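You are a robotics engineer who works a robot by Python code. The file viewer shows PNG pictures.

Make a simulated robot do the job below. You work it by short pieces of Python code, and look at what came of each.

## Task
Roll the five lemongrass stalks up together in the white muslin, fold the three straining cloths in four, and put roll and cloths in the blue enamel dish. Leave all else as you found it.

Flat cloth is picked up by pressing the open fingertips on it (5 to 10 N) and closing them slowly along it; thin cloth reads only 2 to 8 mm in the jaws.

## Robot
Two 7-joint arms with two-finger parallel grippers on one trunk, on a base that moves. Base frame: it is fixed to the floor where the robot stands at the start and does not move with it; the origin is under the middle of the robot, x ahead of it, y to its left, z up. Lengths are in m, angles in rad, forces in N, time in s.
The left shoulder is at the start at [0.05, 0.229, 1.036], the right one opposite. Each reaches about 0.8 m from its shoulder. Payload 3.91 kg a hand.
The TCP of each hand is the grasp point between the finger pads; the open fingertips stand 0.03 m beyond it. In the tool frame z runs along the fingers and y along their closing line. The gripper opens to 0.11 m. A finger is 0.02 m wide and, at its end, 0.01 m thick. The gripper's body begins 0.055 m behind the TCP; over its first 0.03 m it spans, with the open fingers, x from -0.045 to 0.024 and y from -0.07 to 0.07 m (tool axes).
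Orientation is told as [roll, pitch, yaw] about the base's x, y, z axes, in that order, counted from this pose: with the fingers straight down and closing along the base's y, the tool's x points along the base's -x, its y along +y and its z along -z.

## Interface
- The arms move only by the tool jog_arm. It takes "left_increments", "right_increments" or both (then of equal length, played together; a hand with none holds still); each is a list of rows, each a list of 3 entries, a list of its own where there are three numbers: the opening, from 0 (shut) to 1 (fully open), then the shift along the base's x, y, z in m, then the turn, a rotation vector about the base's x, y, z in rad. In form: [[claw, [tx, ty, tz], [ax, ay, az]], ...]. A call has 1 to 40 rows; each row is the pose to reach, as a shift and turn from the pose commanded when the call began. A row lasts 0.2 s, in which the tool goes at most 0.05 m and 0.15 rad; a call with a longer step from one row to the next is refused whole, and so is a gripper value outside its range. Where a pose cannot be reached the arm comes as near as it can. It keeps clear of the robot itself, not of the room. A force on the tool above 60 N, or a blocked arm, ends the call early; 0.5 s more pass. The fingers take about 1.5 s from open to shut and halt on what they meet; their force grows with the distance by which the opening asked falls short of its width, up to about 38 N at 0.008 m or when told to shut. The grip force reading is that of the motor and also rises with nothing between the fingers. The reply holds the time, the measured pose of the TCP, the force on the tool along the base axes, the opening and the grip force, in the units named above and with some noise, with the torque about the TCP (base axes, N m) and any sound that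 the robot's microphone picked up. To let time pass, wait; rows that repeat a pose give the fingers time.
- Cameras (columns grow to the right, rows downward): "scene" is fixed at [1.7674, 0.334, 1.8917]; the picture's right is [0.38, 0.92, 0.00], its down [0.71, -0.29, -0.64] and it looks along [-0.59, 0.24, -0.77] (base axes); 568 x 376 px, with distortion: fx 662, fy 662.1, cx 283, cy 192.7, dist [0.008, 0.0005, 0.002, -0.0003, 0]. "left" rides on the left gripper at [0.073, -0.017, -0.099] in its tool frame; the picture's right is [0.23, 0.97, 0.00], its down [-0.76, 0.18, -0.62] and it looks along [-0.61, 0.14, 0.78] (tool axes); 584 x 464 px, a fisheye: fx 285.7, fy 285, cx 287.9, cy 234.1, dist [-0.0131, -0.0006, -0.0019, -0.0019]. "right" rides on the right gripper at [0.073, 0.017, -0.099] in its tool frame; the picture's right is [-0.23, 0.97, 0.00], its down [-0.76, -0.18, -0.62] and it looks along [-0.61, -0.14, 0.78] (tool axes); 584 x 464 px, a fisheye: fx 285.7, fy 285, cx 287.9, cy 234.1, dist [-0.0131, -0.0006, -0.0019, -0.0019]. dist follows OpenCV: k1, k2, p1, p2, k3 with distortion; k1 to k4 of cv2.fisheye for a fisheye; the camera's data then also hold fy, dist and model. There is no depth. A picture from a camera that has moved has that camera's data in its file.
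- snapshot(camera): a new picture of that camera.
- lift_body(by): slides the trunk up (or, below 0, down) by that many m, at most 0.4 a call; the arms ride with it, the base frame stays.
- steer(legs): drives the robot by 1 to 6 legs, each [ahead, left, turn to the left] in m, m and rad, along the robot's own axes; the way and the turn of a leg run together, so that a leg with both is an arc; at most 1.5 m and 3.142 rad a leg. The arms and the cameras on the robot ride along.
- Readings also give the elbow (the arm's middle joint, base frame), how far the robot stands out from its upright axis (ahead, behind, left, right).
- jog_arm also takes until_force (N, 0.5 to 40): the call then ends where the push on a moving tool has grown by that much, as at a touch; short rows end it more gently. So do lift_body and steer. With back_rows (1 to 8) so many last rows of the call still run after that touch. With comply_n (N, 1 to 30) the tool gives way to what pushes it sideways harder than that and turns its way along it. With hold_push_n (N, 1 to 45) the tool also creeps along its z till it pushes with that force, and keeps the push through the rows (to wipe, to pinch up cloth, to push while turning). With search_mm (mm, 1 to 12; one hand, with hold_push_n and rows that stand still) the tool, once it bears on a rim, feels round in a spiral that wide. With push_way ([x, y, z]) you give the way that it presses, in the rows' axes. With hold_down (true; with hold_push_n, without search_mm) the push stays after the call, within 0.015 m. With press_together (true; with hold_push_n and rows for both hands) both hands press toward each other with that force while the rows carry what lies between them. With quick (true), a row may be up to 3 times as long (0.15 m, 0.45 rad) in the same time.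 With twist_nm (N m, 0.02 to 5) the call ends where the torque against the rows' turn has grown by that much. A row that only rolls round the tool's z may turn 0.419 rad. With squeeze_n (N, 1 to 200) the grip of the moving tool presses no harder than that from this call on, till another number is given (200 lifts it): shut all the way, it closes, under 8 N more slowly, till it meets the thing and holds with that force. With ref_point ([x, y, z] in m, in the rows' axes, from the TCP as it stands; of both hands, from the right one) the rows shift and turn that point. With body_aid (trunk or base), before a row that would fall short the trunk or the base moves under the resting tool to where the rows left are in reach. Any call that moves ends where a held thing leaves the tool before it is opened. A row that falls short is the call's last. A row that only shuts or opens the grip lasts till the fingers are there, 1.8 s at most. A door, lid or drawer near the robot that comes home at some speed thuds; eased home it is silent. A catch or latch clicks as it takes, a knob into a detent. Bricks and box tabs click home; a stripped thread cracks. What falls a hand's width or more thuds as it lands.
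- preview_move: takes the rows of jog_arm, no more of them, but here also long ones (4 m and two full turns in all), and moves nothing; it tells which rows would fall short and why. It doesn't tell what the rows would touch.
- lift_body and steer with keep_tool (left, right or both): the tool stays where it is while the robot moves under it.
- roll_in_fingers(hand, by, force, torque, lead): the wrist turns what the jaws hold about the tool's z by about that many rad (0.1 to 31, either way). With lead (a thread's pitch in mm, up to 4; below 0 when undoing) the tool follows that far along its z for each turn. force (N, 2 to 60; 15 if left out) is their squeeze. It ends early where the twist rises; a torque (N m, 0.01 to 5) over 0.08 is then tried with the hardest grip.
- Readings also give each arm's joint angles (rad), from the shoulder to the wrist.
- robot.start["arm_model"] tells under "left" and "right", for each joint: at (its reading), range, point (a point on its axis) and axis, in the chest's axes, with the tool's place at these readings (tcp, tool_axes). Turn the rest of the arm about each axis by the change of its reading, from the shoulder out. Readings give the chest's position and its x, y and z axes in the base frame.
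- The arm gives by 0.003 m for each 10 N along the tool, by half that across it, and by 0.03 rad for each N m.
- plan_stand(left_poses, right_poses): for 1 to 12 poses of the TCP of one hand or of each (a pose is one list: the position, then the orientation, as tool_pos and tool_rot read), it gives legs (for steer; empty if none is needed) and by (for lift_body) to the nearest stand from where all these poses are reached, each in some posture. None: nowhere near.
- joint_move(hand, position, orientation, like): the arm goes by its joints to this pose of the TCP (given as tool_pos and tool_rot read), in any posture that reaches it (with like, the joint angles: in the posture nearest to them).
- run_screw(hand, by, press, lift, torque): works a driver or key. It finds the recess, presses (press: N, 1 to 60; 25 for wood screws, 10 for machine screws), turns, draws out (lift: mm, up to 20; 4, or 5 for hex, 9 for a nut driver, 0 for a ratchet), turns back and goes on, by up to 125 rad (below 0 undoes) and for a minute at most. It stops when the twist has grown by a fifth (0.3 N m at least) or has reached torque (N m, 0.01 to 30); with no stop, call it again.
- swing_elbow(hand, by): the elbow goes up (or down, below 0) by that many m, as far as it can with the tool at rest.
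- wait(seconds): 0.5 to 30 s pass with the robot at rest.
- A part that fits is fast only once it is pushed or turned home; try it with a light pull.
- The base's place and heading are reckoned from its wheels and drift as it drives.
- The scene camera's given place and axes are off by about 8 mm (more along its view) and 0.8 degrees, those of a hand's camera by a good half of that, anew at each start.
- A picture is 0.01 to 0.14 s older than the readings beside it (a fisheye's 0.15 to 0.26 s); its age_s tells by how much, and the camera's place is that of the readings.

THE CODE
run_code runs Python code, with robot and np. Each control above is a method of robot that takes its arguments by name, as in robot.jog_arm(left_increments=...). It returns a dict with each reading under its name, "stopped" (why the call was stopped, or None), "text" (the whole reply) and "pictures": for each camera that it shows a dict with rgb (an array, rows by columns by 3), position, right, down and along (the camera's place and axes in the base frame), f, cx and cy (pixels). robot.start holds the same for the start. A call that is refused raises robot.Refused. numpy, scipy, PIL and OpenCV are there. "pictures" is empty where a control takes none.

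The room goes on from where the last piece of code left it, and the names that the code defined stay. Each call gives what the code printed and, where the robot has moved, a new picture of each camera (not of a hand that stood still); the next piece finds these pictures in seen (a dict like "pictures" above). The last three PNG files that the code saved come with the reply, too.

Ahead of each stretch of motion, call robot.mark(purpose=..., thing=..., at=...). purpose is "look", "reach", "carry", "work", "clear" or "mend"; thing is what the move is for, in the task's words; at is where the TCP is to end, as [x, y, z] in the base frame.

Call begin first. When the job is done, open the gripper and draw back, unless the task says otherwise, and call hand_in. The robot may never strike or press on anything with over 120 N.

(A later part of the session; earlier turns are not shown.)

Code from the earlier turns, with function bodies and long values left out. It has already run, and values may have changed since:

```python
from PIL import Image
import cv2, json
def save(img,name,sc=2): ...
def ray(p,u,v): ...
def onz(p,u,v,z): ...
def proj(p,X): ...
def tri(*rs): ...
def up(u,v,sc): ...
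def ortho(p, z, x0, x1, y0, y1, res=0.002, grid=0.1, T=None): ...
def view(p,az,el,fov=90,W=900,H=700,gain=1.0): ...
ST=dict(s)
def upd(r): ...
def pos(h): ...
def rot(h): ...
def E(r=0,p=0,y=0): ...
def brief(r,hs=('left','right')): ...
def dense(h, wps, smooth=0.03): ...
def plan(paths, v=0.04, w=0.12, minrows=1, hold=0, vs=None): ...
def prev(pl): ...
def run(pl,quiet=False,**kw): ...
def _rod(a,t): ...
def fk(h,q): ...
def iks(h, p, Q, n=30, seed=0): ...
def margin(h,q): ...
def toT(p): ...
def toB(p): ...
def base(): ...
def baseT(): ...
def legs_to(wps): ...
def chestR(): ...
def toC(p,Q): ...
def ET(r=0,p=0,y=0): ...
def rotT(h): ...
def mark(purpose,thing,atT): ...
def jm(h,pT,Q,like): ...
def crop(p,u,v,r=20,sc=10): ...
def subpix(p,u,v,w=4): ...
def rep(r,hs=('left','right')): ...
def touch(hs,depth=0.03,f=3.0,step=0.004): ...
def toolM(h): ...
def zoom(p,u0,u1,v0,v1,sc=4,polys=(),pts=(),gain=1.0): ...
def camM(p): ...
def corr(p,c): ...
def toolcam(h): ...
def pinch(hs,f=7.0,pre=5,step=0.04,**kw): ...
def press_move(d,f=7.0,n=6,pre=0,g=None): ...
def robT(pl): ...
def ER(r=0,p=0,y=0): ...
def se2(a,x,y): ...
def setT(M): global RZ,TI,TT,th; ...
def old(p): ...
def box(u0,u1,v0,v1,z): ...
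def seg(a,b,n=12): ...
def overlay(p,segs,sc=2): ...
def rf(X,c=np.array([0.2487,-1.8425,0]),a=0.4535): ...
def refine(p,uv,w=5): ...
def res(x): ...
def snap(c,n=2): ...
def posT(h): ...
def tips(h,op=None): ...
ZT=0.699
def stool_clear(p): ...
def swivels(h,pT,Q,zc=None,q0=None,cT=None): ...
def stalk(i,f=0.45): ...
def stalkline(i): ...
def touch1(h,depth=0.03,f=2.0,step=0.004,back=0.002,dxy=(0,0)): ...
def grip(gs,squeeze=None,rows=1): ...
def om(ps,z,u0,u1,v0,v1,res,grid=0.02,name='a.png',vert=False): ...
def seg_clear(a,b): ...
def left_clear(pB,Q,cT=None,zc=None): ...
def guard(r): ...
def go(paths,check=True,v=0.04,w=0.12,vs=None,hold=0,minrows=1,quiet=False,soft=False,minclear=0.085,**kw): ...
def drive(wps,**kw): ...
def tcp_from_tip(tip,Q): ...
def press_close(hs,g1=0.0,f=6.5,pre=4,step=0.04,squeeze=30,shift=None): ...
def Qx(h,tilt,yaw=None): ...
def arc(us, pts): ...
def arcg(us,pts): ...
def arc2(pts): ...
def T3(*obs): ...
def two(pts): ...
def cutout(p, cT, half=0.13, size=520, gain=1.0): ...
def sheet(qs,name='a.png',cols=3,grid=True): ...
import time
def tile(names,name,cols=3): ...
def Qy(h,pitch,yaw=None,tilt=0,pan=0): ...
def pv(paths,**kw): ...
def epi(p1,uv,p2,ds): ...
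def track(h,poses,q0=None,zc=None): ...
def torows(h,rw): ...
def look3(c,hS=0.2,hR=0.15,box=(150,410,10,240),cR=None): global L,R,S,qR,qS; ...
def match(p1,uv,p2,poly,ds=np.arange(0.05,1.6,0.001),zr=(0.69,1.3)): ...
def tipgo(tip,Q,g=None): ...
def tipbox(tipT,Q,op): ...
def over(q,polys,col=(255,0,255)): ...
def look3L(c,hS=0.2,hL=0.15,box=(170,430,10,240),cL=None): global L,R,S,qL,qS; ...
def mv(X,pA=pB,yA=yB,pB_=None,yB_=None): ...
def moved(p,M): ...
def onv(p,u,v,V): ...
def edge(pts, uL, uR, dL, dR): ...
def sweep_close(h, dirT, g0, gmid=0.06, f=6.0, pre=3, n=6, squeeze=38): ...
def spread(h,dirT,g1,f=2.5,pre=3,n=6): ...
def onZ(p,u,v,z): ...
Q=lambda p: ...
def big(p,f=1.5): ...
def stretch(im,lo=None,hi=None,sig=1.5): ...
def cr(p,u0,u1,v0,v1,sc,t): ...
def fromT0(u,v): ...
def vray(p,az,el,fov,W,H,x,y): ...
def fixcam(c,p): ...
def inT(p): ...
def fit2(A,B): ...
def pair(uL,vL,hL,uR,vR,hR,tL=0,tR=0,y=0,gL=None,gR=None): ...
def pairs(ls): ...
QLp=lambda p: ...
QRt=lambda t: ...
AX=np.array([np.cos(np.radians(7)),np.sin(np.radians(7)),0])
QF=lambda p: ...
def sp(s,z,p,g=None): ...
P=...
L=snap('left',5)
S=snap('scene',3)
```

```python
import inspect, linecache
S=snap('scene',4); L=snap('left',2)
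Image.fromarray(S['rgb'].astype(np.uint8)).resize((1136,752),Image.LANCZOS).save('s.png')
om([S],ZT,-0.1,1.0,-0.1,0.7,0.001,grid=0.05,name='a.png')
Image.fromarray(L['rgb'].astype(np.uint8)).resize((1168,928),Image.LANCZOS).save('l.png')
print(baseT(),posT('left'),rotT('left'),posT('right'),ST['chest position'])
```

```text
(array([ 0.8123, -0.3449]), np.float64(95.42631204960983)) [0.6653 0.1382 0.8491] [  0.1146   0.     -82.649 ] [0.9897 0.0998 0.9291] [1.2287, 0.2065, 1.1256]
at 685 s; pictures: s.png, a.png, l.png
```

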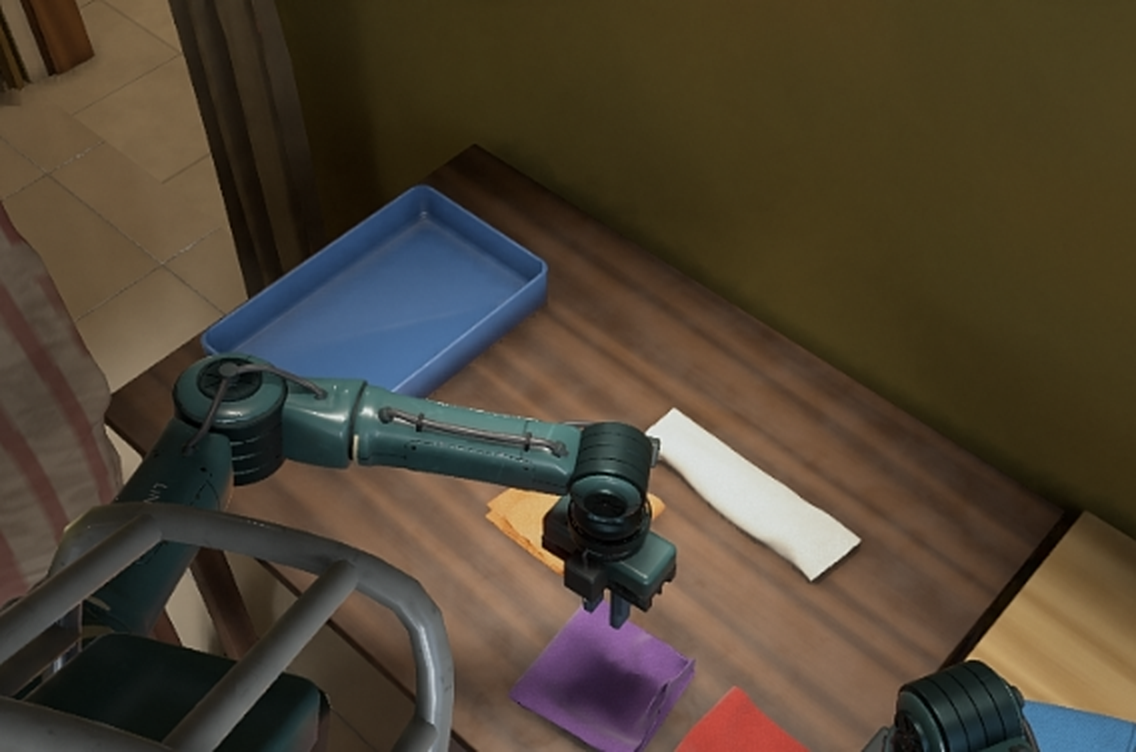

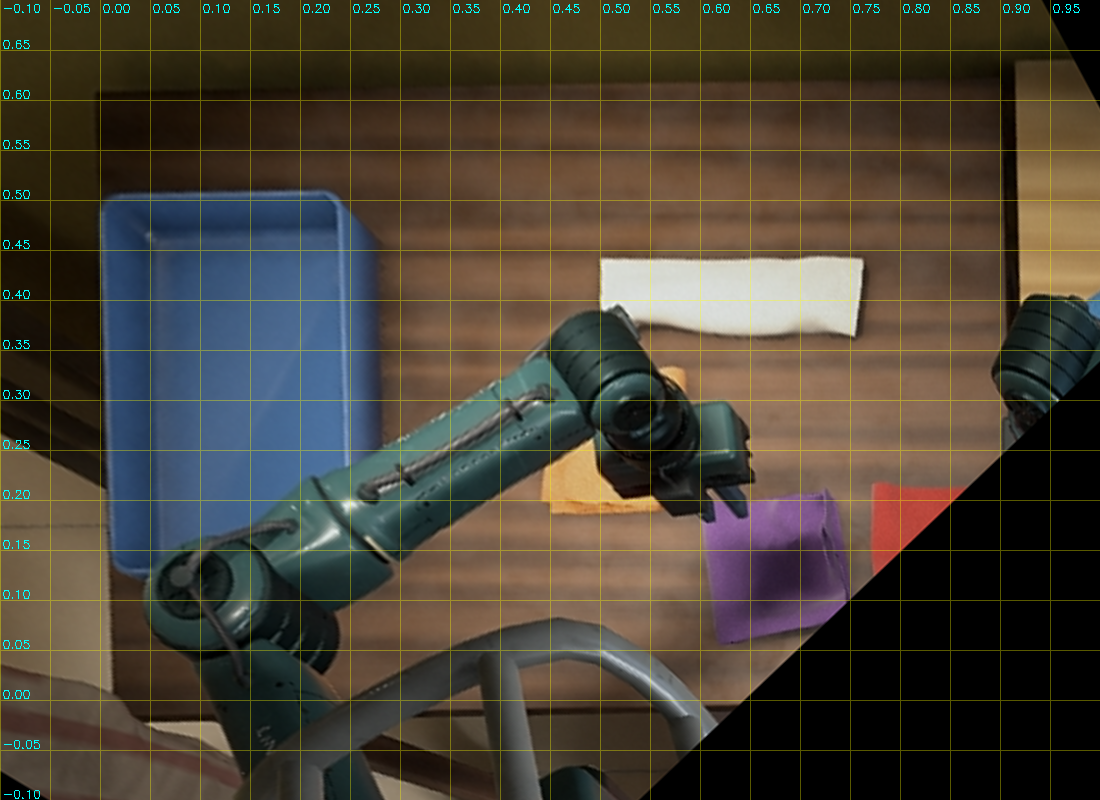

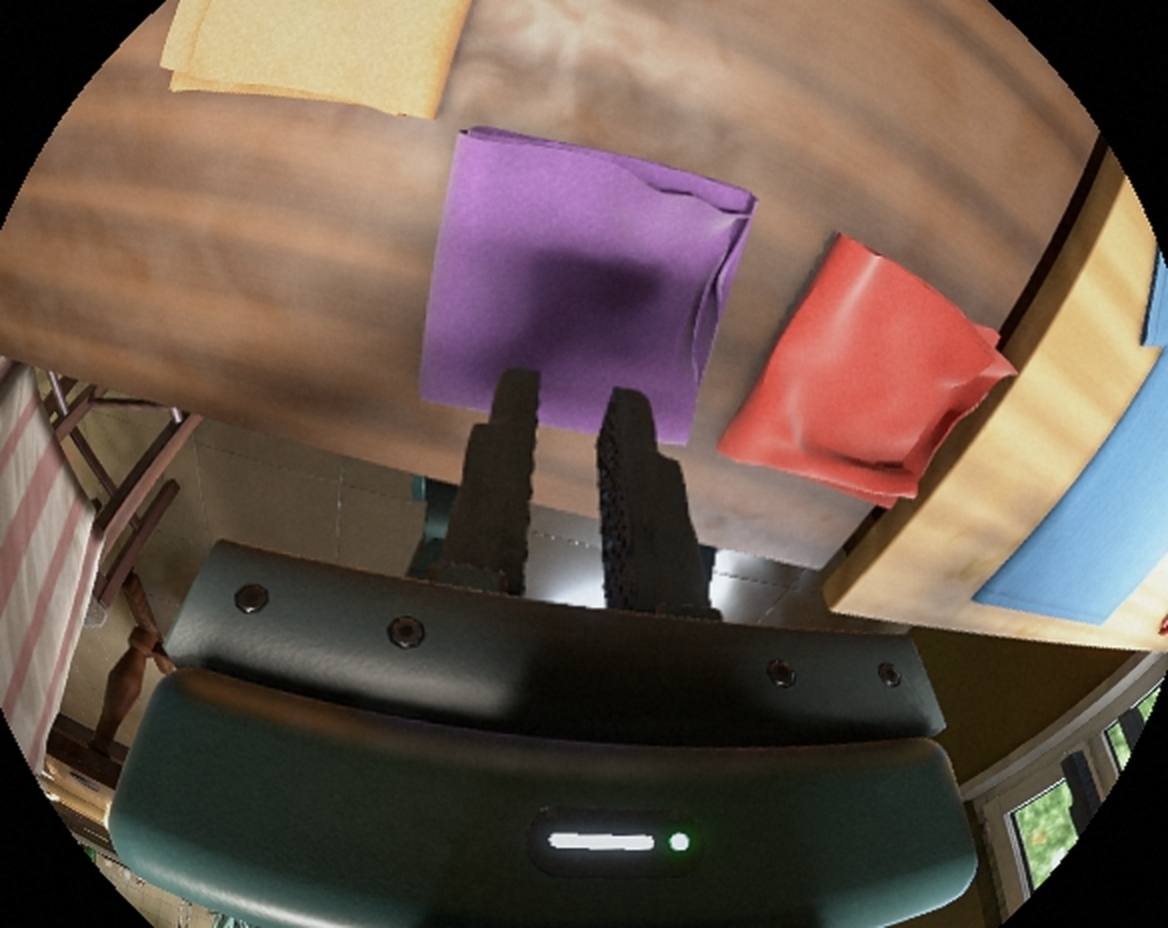

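```python
om([S],ZT+0.057,-0.02,0.36,0.05,0.55,0.0006,grid=0.02,name='a.png')
print(ST.get('stands out'), [k for k in ST])
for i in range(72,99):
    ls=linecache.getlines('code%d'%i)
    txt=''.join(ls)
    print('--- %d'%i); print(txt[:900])
```

```text
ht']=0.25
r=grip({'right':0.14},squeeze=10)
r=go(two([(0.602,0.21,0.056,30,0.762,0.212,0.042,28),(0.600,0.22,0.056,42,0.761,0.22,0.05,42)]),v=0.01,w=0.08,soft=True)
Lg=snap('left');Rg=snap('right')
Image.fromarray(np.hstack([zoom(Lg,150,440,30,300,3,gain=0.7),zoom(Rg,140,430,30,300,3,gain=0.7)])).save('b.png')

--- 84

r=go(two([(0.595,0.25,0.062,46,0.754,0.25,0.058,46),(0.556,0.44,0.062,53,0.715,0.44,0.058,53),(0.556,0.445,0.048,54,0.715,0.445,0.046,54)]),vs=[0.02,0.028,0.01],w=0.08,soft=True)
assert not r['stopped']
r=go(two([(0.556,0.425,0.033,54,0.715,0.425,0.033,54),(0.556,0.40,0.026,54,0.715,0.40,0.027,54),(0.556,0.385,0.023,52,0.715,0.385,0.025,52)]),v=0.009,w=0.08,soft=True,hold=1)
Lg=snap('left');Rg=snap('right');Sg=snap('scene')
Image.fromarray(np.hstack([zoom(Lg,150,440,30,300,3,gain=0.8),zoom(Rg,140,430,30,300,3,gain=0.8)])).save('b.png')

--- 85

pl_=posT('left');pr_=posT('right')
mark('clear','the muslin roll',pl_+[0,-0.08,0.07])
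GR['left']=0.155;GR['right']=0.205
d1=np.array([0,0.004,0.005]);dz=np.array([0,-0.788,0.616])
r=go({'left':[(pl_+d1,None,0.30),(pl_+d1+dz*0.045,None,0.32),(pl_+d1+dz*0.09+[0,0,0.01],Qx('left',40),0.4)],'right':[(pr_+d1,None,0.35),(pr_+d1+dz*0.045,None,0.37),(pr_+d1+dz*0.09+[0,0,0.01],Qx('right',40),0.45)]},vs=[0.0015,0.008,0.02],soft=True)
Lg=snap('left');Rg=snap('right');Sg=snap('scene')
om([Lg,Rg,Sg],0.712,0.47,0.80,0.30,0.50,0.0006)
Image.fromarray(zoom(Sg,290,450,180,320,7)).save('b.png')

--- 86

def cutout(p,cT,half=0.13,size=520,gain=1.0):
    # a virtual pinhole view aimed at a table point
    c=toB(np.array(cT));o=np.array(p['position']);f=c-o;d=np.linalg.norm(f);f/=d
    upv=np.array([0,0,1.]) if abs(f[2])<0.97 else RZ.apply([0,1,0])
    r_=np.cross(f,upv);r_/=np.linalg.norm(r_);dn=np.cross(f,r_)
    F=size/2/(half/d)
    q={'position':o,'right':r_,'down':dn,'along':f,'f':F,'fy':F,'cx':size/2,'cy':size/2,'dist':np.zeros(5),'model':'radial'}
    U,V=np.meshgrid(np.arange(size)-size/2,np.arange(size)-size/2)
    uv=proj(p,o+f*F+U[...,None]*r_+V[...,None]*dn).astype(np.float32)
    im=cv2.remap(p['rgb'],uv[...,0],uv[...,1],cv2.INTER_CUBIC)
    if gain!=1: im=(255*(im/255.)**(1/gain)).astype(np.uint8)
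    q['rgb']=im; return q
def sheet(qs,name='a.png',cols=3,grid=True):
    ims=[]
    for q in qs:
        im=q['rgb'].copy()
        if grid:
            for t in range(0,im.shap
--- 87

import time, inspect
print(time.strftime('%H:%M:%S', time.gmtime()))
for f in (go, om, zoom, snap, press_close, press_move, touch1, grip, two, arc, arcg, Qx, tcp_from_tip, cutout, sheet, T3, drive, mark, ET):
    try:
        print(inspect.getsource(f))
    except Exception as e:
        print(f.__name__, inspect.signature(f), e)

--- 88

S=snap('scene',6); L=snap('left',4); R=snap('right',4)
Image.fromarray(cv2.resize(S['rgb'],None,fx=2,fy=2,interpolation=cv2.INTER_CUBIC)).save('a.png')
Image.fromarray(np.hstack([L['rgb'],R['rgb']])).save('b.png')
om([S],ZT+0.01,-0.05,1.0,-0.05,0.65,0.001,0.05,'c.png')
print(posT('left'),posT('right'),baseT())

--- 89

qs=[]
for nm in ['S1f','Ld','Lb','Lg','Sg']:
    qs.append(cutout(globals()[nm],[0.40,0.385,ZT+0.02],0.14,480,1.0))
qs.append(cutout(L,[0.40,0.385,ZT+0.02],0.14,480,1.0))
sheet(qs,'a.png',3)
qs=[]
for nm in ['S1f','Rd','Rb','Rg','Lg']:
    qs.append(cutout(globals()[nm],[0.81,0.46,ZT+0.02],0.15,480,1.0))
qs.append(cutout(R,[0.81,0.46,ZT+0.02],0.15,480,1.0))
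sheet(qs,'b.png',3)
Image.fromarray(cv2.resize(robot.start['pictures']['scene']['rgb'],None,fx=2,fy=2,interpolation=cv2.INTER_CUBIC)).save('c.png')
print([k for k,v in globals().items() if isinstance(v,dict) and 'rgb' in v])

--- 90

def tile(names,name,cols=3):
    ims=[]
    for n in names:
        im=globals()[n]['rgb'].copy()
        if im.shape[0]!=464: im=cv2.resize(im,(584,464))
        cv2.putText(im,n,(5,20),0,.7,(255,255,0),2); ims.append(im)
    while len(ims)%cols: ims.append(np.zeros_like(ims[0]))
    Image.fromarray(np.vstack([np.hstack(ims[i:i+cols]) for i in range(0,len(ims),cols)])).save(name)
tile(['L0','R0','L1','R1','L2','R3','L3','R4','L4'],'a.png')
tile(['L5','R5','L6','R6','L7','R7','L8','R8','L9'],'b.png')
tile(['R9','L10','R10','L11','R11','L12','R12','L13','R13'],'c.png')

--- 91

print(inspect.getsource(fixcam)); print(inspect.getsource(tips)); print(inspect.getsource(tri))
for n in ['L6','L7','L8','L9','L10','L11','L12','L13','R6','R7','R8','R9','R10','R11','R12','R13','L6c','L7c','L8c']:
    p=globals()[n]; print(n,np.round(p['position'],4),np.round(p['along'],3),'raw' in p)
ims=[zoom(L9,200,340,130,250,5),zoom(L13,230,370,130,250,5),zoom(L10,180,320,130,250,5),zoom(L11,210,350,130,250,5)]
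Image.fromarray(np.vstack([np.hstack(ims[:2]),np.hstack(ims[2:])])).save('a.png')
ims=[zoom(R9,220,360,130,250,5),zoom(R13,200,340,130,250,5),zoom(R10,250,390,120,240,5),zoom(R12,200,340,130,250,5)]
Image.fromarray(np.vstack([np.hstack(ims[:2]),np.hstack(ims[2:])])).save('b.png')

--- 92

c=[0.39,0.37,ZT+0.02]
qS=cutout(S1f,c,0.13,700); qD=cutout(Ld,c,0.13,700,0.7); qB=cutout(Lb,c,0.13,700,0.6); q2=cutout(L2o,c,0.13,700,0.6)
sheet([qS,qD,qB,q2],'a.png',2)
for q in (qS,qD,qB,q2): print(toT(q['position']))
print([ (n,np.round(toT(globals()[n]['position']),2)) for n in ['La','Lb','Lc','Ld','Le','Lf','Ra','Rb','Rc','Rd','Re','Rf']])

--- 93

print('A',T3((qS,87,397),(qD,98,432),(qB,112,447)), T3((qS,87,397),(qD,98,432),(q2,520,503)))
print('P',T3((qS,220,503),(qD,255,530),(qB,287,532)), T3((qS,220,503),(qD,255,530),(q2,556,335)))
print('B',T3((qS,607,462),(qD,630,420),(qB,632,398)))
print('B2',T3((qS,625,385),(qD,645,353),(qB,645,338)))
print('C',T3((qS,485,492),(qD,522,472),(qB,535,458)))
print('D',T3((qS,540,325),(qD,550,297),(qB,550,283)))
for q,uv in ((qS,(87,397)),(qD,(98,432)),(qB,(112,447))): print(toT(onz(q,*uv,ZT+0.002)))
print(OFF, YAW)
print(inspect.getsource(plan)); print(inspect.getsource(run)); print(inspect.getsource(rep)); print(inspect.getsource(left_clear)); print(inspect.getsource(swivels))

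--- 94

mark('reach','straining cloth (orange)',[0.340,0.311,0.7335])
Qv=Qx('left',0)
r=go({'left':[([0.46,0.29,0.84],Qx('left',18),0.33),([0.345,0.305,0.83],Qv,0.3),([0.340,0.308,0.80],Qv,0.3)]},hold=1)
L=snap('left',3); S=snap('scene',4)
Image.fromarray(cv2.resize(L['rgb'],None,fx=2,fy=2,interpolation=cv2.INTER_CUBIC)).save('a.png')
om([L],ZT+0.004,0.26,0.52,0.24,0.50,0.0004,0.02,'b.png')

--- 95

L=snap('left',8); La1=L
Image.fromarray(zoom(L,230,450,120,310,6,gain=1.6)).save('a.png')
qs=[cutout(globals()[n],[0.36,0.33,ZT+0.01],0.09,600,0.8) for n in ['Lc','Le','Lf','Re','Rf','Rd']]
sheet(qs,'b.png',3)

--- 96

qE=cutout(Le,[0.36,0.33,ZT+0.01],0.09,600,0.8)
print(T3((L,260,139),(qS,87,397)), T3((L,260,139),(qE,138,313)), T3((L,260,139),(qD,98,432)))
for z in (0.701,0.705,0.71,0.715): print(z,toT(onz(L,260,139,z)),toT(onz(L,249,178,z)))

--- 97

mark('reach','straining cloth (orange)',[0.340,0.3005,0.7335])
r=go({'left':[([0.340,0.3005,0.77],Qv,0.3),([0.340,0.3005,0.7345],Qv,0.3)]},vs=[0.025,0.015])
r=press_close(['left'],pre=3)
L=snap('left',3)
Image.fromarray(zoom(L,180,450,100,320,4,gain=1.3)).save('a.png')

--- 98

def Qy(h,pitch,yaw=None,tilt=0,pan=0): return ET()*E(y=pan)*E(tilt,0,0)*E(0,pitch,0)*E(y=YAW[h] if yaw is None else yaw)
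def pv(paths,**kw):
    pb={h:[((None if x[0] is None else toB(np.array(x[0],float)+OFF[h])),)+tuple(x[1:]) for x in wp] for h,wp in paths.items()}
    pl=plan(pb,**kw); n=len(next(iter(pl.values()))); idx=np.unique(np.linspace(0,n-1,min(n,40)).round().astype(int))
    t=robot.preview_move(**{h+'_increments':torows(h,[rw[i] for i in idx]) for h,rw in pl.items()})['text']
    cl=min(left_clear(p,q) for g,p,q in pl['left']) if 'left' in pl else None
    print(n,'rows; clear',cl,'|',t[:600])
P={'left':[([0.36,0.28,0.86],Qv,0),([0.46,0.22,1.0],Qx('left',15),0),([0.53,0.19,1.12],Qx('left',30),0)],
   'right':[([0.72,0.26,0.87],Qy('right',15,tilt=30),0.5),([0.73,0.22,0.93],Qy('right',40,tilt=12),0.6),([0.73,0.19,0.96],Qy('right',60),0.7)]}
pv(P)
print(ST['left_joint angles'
at 685 s; pictures: a.png
```

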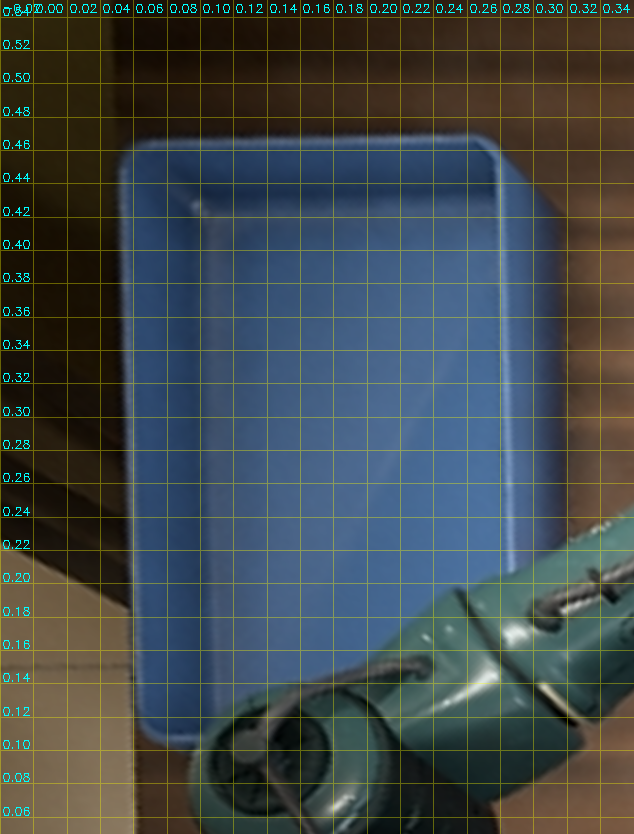

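```python
L=snap('left',6);R=snap('right',6);S=snap('scene',6)
g=lambda p,k:(255*(p['rgb']/255.)**(1/k)).astype(np.uint8)
Image.fromarray(np.hstack([cv2.resize(g(L,1.8),None,fx=1.6,fy=1.6),cv2.resize(g(R,1.8),None,fx=1.6,fy=1.6)])).save('a.png')
Image.fromarray(cv2.resize(g(S,1.8),None,fx=2,fy=2,interpolation=cv2.INTER_CUBIC)).save('b.png')
print(robot.start['text'][:2500])
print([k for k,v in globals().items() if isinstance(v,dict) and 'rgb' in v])
```

```text
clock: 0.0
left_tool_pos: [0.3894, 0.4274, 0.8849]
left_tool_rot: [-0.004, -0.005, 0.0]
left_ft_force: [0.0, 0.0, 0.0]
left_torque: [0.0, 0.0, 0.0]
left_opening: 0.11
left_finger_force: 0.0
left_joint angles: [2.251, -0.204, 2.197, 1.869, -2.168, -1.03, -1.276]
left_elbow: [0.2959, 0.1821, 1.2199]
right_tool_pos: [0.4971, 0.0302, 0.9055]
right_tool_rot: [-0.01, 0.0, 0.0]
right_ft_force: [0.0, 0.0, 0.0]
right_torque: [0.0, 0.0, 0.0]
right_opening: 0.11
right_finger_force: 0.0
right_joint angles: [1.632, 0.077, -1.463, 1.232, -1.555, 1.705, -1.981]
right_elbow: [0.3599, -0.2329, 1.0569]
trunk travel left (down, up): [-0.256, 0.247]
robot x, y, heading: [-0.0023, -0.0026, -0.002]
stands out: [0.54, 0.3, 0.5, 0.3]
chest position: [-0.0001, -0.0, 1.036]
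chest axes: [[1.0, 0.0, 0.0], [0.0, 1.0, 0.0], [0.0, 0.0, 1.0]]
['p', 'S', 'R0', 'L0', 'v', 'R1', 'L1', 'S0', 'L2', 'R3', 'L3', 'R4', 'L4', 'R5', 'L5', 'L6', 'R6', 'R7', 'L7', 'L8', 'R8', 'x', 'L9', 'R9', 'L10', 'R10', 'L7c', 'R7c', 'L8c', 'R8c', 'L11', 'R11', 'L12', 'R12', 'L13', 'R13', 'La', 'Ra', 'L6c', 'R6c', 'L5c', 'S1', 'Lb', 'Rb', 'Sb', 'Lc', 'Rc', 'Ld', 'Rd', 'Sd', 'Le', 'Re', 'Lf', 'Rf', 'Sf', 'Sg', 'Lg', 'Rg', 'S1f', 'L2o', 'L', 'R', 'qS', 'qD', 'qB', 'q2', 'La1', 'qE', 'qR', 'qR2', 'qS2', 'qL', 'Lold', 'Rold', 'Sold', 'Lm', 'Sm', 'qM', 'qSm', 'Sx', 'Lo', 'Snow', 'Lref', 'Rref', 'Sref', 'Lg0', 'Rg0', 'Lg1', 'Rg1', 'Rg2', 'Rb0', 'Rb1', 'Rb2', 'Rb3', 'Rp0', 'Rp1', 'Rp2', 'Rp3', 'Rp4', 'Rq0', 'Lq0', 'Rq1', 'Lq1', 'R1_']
at 685 s; pictures: a.png, b.png
```

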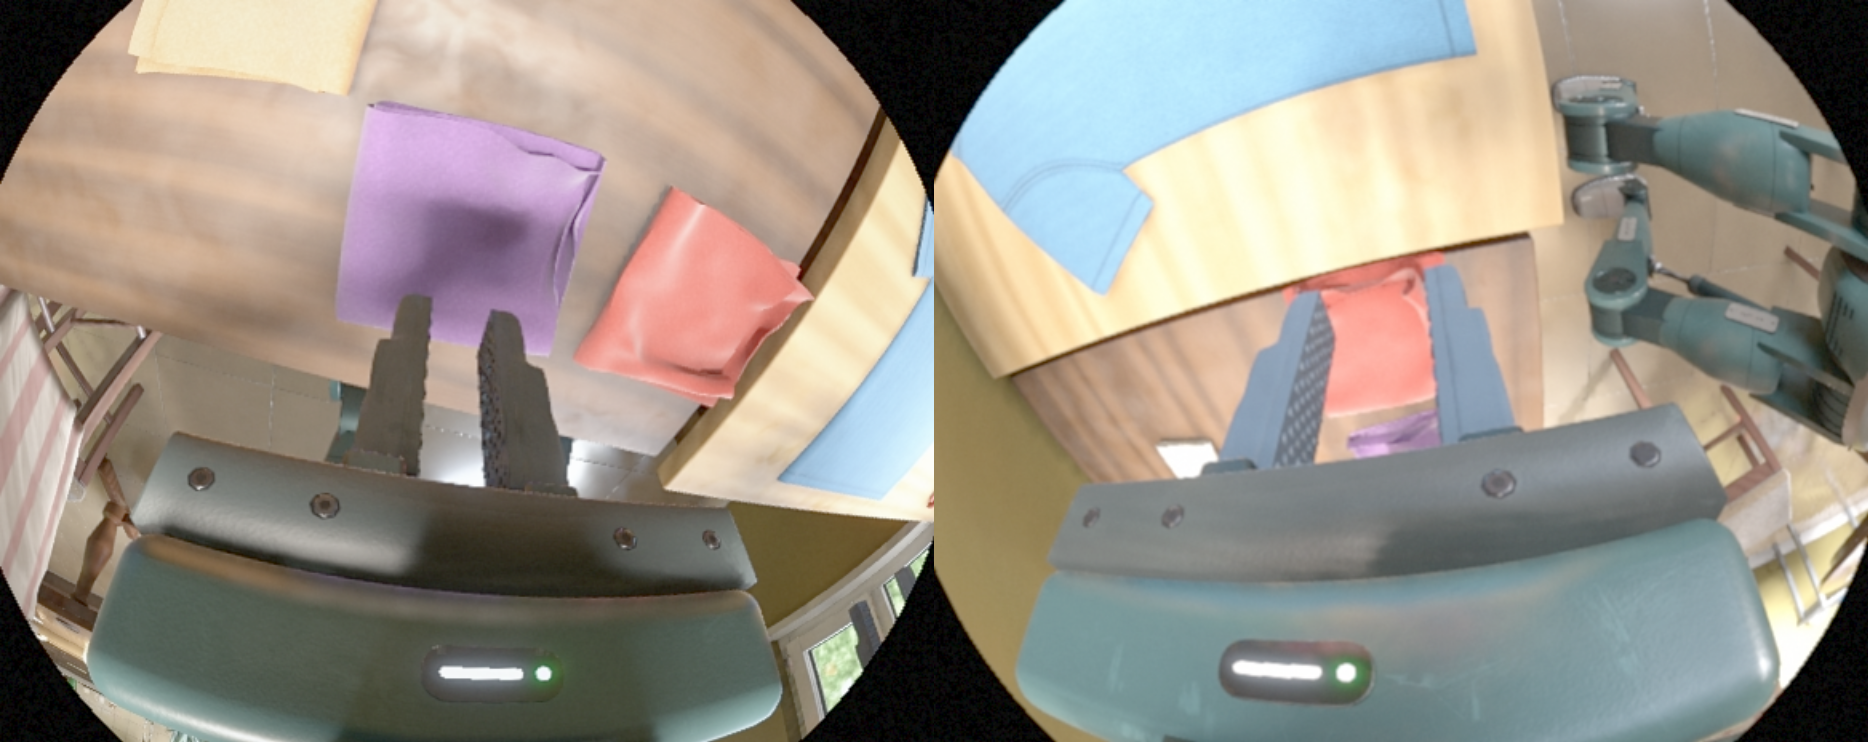

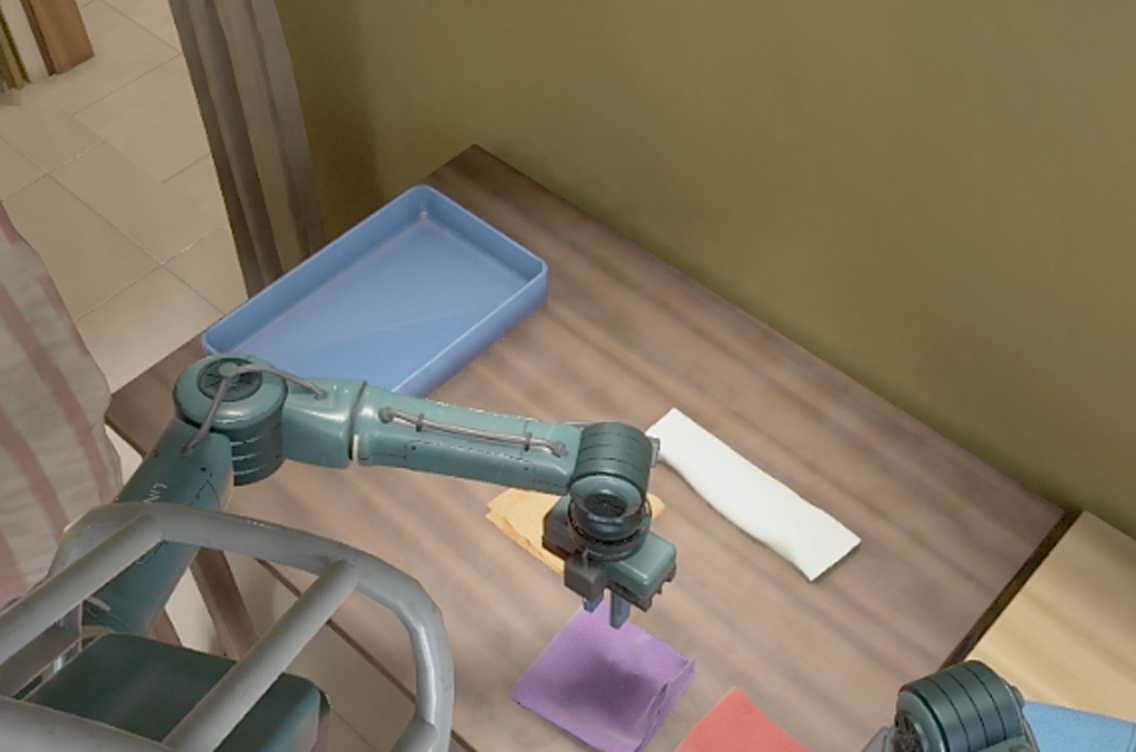

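```python
tile(['La','Ra','Lb','Rb','Lc','Rc','Ld','Rd','Le','Re','Lf','Rf'],'a.png',4)
tile(['L11','R11','L12','R12','L13','R13','Lg','Rg','S1','Sb','Sd','Sf'],'b.png',4)
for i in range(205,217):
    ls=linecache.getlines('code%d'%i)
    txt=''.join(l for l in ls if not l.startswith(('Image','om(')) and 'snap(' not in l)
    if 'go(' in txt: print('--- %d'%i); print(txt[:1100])
```

```text
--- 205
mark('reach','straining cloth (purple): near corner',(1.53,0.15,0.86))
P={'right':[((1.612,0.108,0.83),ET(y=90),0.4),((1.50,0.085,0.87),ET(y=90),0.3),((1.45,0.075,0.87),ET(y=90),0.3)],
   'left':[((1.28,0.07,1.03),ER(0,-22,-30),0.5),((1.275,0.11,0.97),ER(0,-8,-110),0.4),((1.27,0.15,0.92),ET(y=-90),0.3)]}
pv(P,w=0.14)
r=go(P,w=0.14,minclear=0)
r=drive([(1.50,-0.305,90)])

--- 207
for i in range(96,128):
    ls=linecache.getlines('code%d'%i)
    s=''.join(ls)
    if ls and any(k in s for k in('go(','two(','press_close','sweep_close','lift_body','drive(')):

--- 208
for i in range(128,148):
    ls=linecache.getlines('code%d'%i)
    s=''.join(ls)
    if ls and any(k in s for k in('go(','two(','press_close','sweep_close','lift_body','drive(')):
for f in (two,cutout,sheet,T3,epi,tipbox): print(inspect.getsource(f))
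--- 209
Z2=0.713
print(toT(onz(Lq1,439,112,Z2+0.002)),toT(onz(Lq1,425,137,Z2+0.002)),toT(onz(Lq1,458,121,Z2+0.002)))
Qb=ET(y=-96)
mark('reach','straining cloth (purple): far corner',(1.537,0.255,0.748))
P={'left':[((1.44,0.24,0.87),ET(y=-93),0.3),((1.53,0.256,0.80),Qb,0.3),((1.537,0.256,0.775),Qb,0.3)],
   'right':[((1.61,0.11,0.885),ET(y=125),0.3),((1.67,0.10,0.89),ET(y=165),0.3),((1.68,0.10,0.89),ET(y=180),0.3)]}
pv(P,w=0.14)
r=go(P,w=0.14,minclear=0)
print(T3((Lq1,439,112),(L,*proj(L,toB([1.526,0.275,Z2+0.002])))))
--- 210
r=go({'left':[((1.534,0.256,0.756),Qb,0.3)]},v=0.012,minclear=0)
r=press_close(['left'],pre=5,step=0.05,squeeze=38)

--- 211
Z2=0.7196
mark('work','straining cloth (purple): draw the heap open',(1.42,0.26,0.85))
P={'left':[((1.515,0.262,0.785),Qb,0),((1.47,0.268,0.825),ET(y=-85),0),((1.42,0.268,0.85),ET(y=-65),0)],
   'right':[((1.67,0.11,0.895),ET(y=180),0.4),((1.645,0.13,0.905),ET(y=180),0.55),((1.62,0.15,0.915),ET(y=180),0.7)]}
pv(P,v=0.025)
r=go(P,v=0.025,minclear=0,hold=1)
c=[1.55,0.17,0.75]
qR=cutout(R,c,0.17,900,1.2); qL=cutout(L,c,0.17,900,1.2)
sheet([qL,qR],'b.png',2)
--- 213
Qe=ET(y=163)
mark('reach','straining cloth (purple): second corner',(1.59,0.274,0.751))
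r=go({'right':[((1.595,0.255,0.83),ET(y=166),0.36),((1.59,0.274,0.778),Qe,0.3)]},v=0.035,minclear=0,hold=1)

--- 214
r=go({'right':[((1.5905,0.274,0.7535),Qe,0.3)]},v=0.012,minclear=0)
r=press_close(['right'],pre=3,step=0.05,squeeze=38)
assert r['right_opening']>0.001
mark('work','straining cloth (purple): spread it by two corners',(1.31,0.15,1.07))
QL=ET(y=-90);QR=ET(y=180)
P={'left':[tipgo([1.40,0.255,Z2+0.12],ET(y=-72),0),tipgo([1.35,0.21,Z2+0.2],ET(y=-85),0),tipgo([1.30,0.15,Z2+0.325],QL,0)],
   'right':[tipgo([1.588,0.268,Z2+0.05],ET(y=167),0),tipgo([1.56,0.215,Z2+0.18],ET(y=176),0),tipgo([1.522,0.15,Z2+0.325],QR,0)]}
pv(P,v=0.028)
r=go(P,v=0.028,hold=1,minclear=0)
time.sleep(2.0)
at 685 s; pictures: none, as the robot has not moved
```

```python
def tile2(names,name,cols=3):
    ims=[]
    for n in names:
        im=globals()[n]['rgb'].copy()
        if im.shape[0]!=464: im=cv2.resize(im,(584,464))
        cv2.putText(im,n,(5,20),0,.7,(255,255,0),2); ims.append(im)
    while len(ims)%cols: ims.append(np.zeros_like(ims[0]))
    Image.fromarray(np.vstack([np.hstack(ims[i:i+cols]) for i in range(0,len(ims),cols)])).save(name)
tile2(['La','Ra','Lb','Rb','Lc','Rc','Ld','Rd','Le'],'a.png',3)
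tile2(['Re','Lf','Rf','Lg','Rg','Sb','Sd','Sf','Sg'],'b.png',3)
import re
ks=sorted([int(k[4:]) for k in linecache.cache if re.fullmatch(r'code\d+',k)]); print(ks[-5:])
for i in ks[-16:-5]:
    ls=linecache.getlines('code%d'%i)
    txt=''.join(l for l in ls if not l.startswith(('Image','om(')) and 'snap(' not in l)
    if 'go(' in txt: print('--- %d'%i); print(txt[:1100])
```

```text
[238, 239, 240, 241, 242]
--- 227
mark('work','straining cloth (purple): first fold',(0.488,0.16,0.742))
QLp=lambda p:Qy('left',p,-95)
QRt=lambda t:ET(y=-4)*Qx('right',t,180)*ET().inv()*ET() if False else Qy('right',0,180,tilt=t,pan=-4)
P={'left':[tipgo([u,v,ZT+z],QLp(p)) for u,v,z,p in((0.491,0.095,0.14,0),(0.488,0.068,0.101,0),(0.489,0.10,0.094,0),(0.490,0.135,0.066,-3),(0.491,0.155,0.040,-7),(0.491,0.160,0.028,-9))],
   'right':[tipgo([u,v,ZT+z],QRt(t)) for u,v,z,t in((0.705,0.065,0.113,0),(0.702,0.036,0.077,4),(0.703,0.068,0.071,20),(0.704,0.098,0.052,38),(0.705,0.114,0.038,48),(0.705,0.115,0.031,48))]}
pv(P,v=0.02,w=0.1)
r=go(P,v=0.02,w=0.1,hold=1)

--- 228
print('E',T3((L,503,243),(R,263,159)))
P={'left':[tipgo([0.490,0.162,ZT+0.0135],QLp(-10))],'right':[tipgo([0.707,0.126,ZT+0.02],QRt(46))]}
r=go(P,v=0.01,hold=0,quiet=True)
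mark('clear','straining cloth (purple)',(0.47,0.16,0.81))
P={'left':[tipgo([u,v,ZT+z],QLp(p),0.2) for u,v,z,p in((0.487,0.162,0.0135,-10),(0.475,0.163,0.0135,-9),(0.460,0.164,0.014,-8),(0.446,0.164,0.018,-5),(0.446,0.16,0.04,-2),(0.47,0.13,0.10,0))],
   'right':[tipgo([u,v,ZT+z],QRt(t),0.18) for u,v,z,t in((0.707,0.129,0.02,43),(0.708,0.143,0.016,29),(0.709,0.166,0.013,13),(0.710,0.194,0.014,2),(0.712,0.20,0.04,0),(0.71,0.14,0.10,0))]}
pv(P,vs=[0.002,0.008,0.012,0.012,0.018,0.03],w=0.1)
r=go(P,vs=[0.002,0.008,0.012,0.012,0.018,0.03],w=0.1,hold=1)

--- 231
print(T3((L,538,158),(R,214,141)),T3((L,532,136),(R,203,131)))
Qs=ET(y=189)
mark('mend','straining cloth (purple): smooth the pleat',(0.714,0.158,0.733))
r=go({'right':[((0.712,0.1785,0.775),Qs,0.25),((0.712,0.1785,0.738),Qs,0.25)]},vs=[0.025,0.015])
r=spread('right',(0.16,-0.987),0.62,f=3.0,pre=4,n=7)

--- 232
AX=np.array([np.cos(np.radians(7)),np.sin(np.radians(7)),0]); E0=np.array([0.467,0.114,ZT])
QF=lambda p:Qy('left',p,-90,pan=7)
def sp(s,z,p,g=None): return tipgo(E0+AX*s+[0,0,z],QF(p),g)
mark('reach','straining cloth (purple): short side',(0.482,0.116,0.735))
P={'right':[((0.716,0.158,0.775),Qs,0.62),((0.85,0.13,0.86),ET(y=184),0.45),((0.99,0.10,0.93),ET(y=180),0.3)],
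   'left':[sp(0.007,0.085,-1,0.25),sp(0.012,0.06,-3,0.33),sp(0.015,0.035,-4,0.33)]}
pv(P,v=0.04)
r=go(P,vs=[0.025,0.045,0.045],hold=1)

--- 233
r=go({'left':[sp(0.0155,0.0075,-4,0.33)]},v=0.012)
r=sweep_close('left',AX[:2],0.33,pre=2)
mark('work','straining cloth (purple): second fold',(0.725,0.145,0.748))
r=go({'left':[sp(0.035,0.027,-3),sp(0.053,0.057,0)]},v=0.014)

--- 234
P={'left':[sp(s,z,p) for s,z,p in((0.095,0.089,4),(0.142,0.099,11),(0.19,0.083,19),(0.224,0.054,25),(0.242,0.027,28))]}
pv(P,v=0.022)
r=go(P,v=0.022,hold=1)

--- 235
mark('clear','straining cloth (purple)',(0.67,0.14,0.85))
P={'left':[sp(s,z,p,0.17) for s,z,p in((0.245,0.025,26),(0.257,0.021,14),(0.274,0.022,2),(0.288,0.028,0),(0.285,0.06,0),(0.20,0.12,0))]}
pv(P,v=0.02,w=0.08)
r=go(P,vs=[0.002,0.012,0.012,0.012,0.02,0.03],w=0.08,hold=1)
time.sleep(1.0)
at 685 s; pictures: a.png, b.png
```

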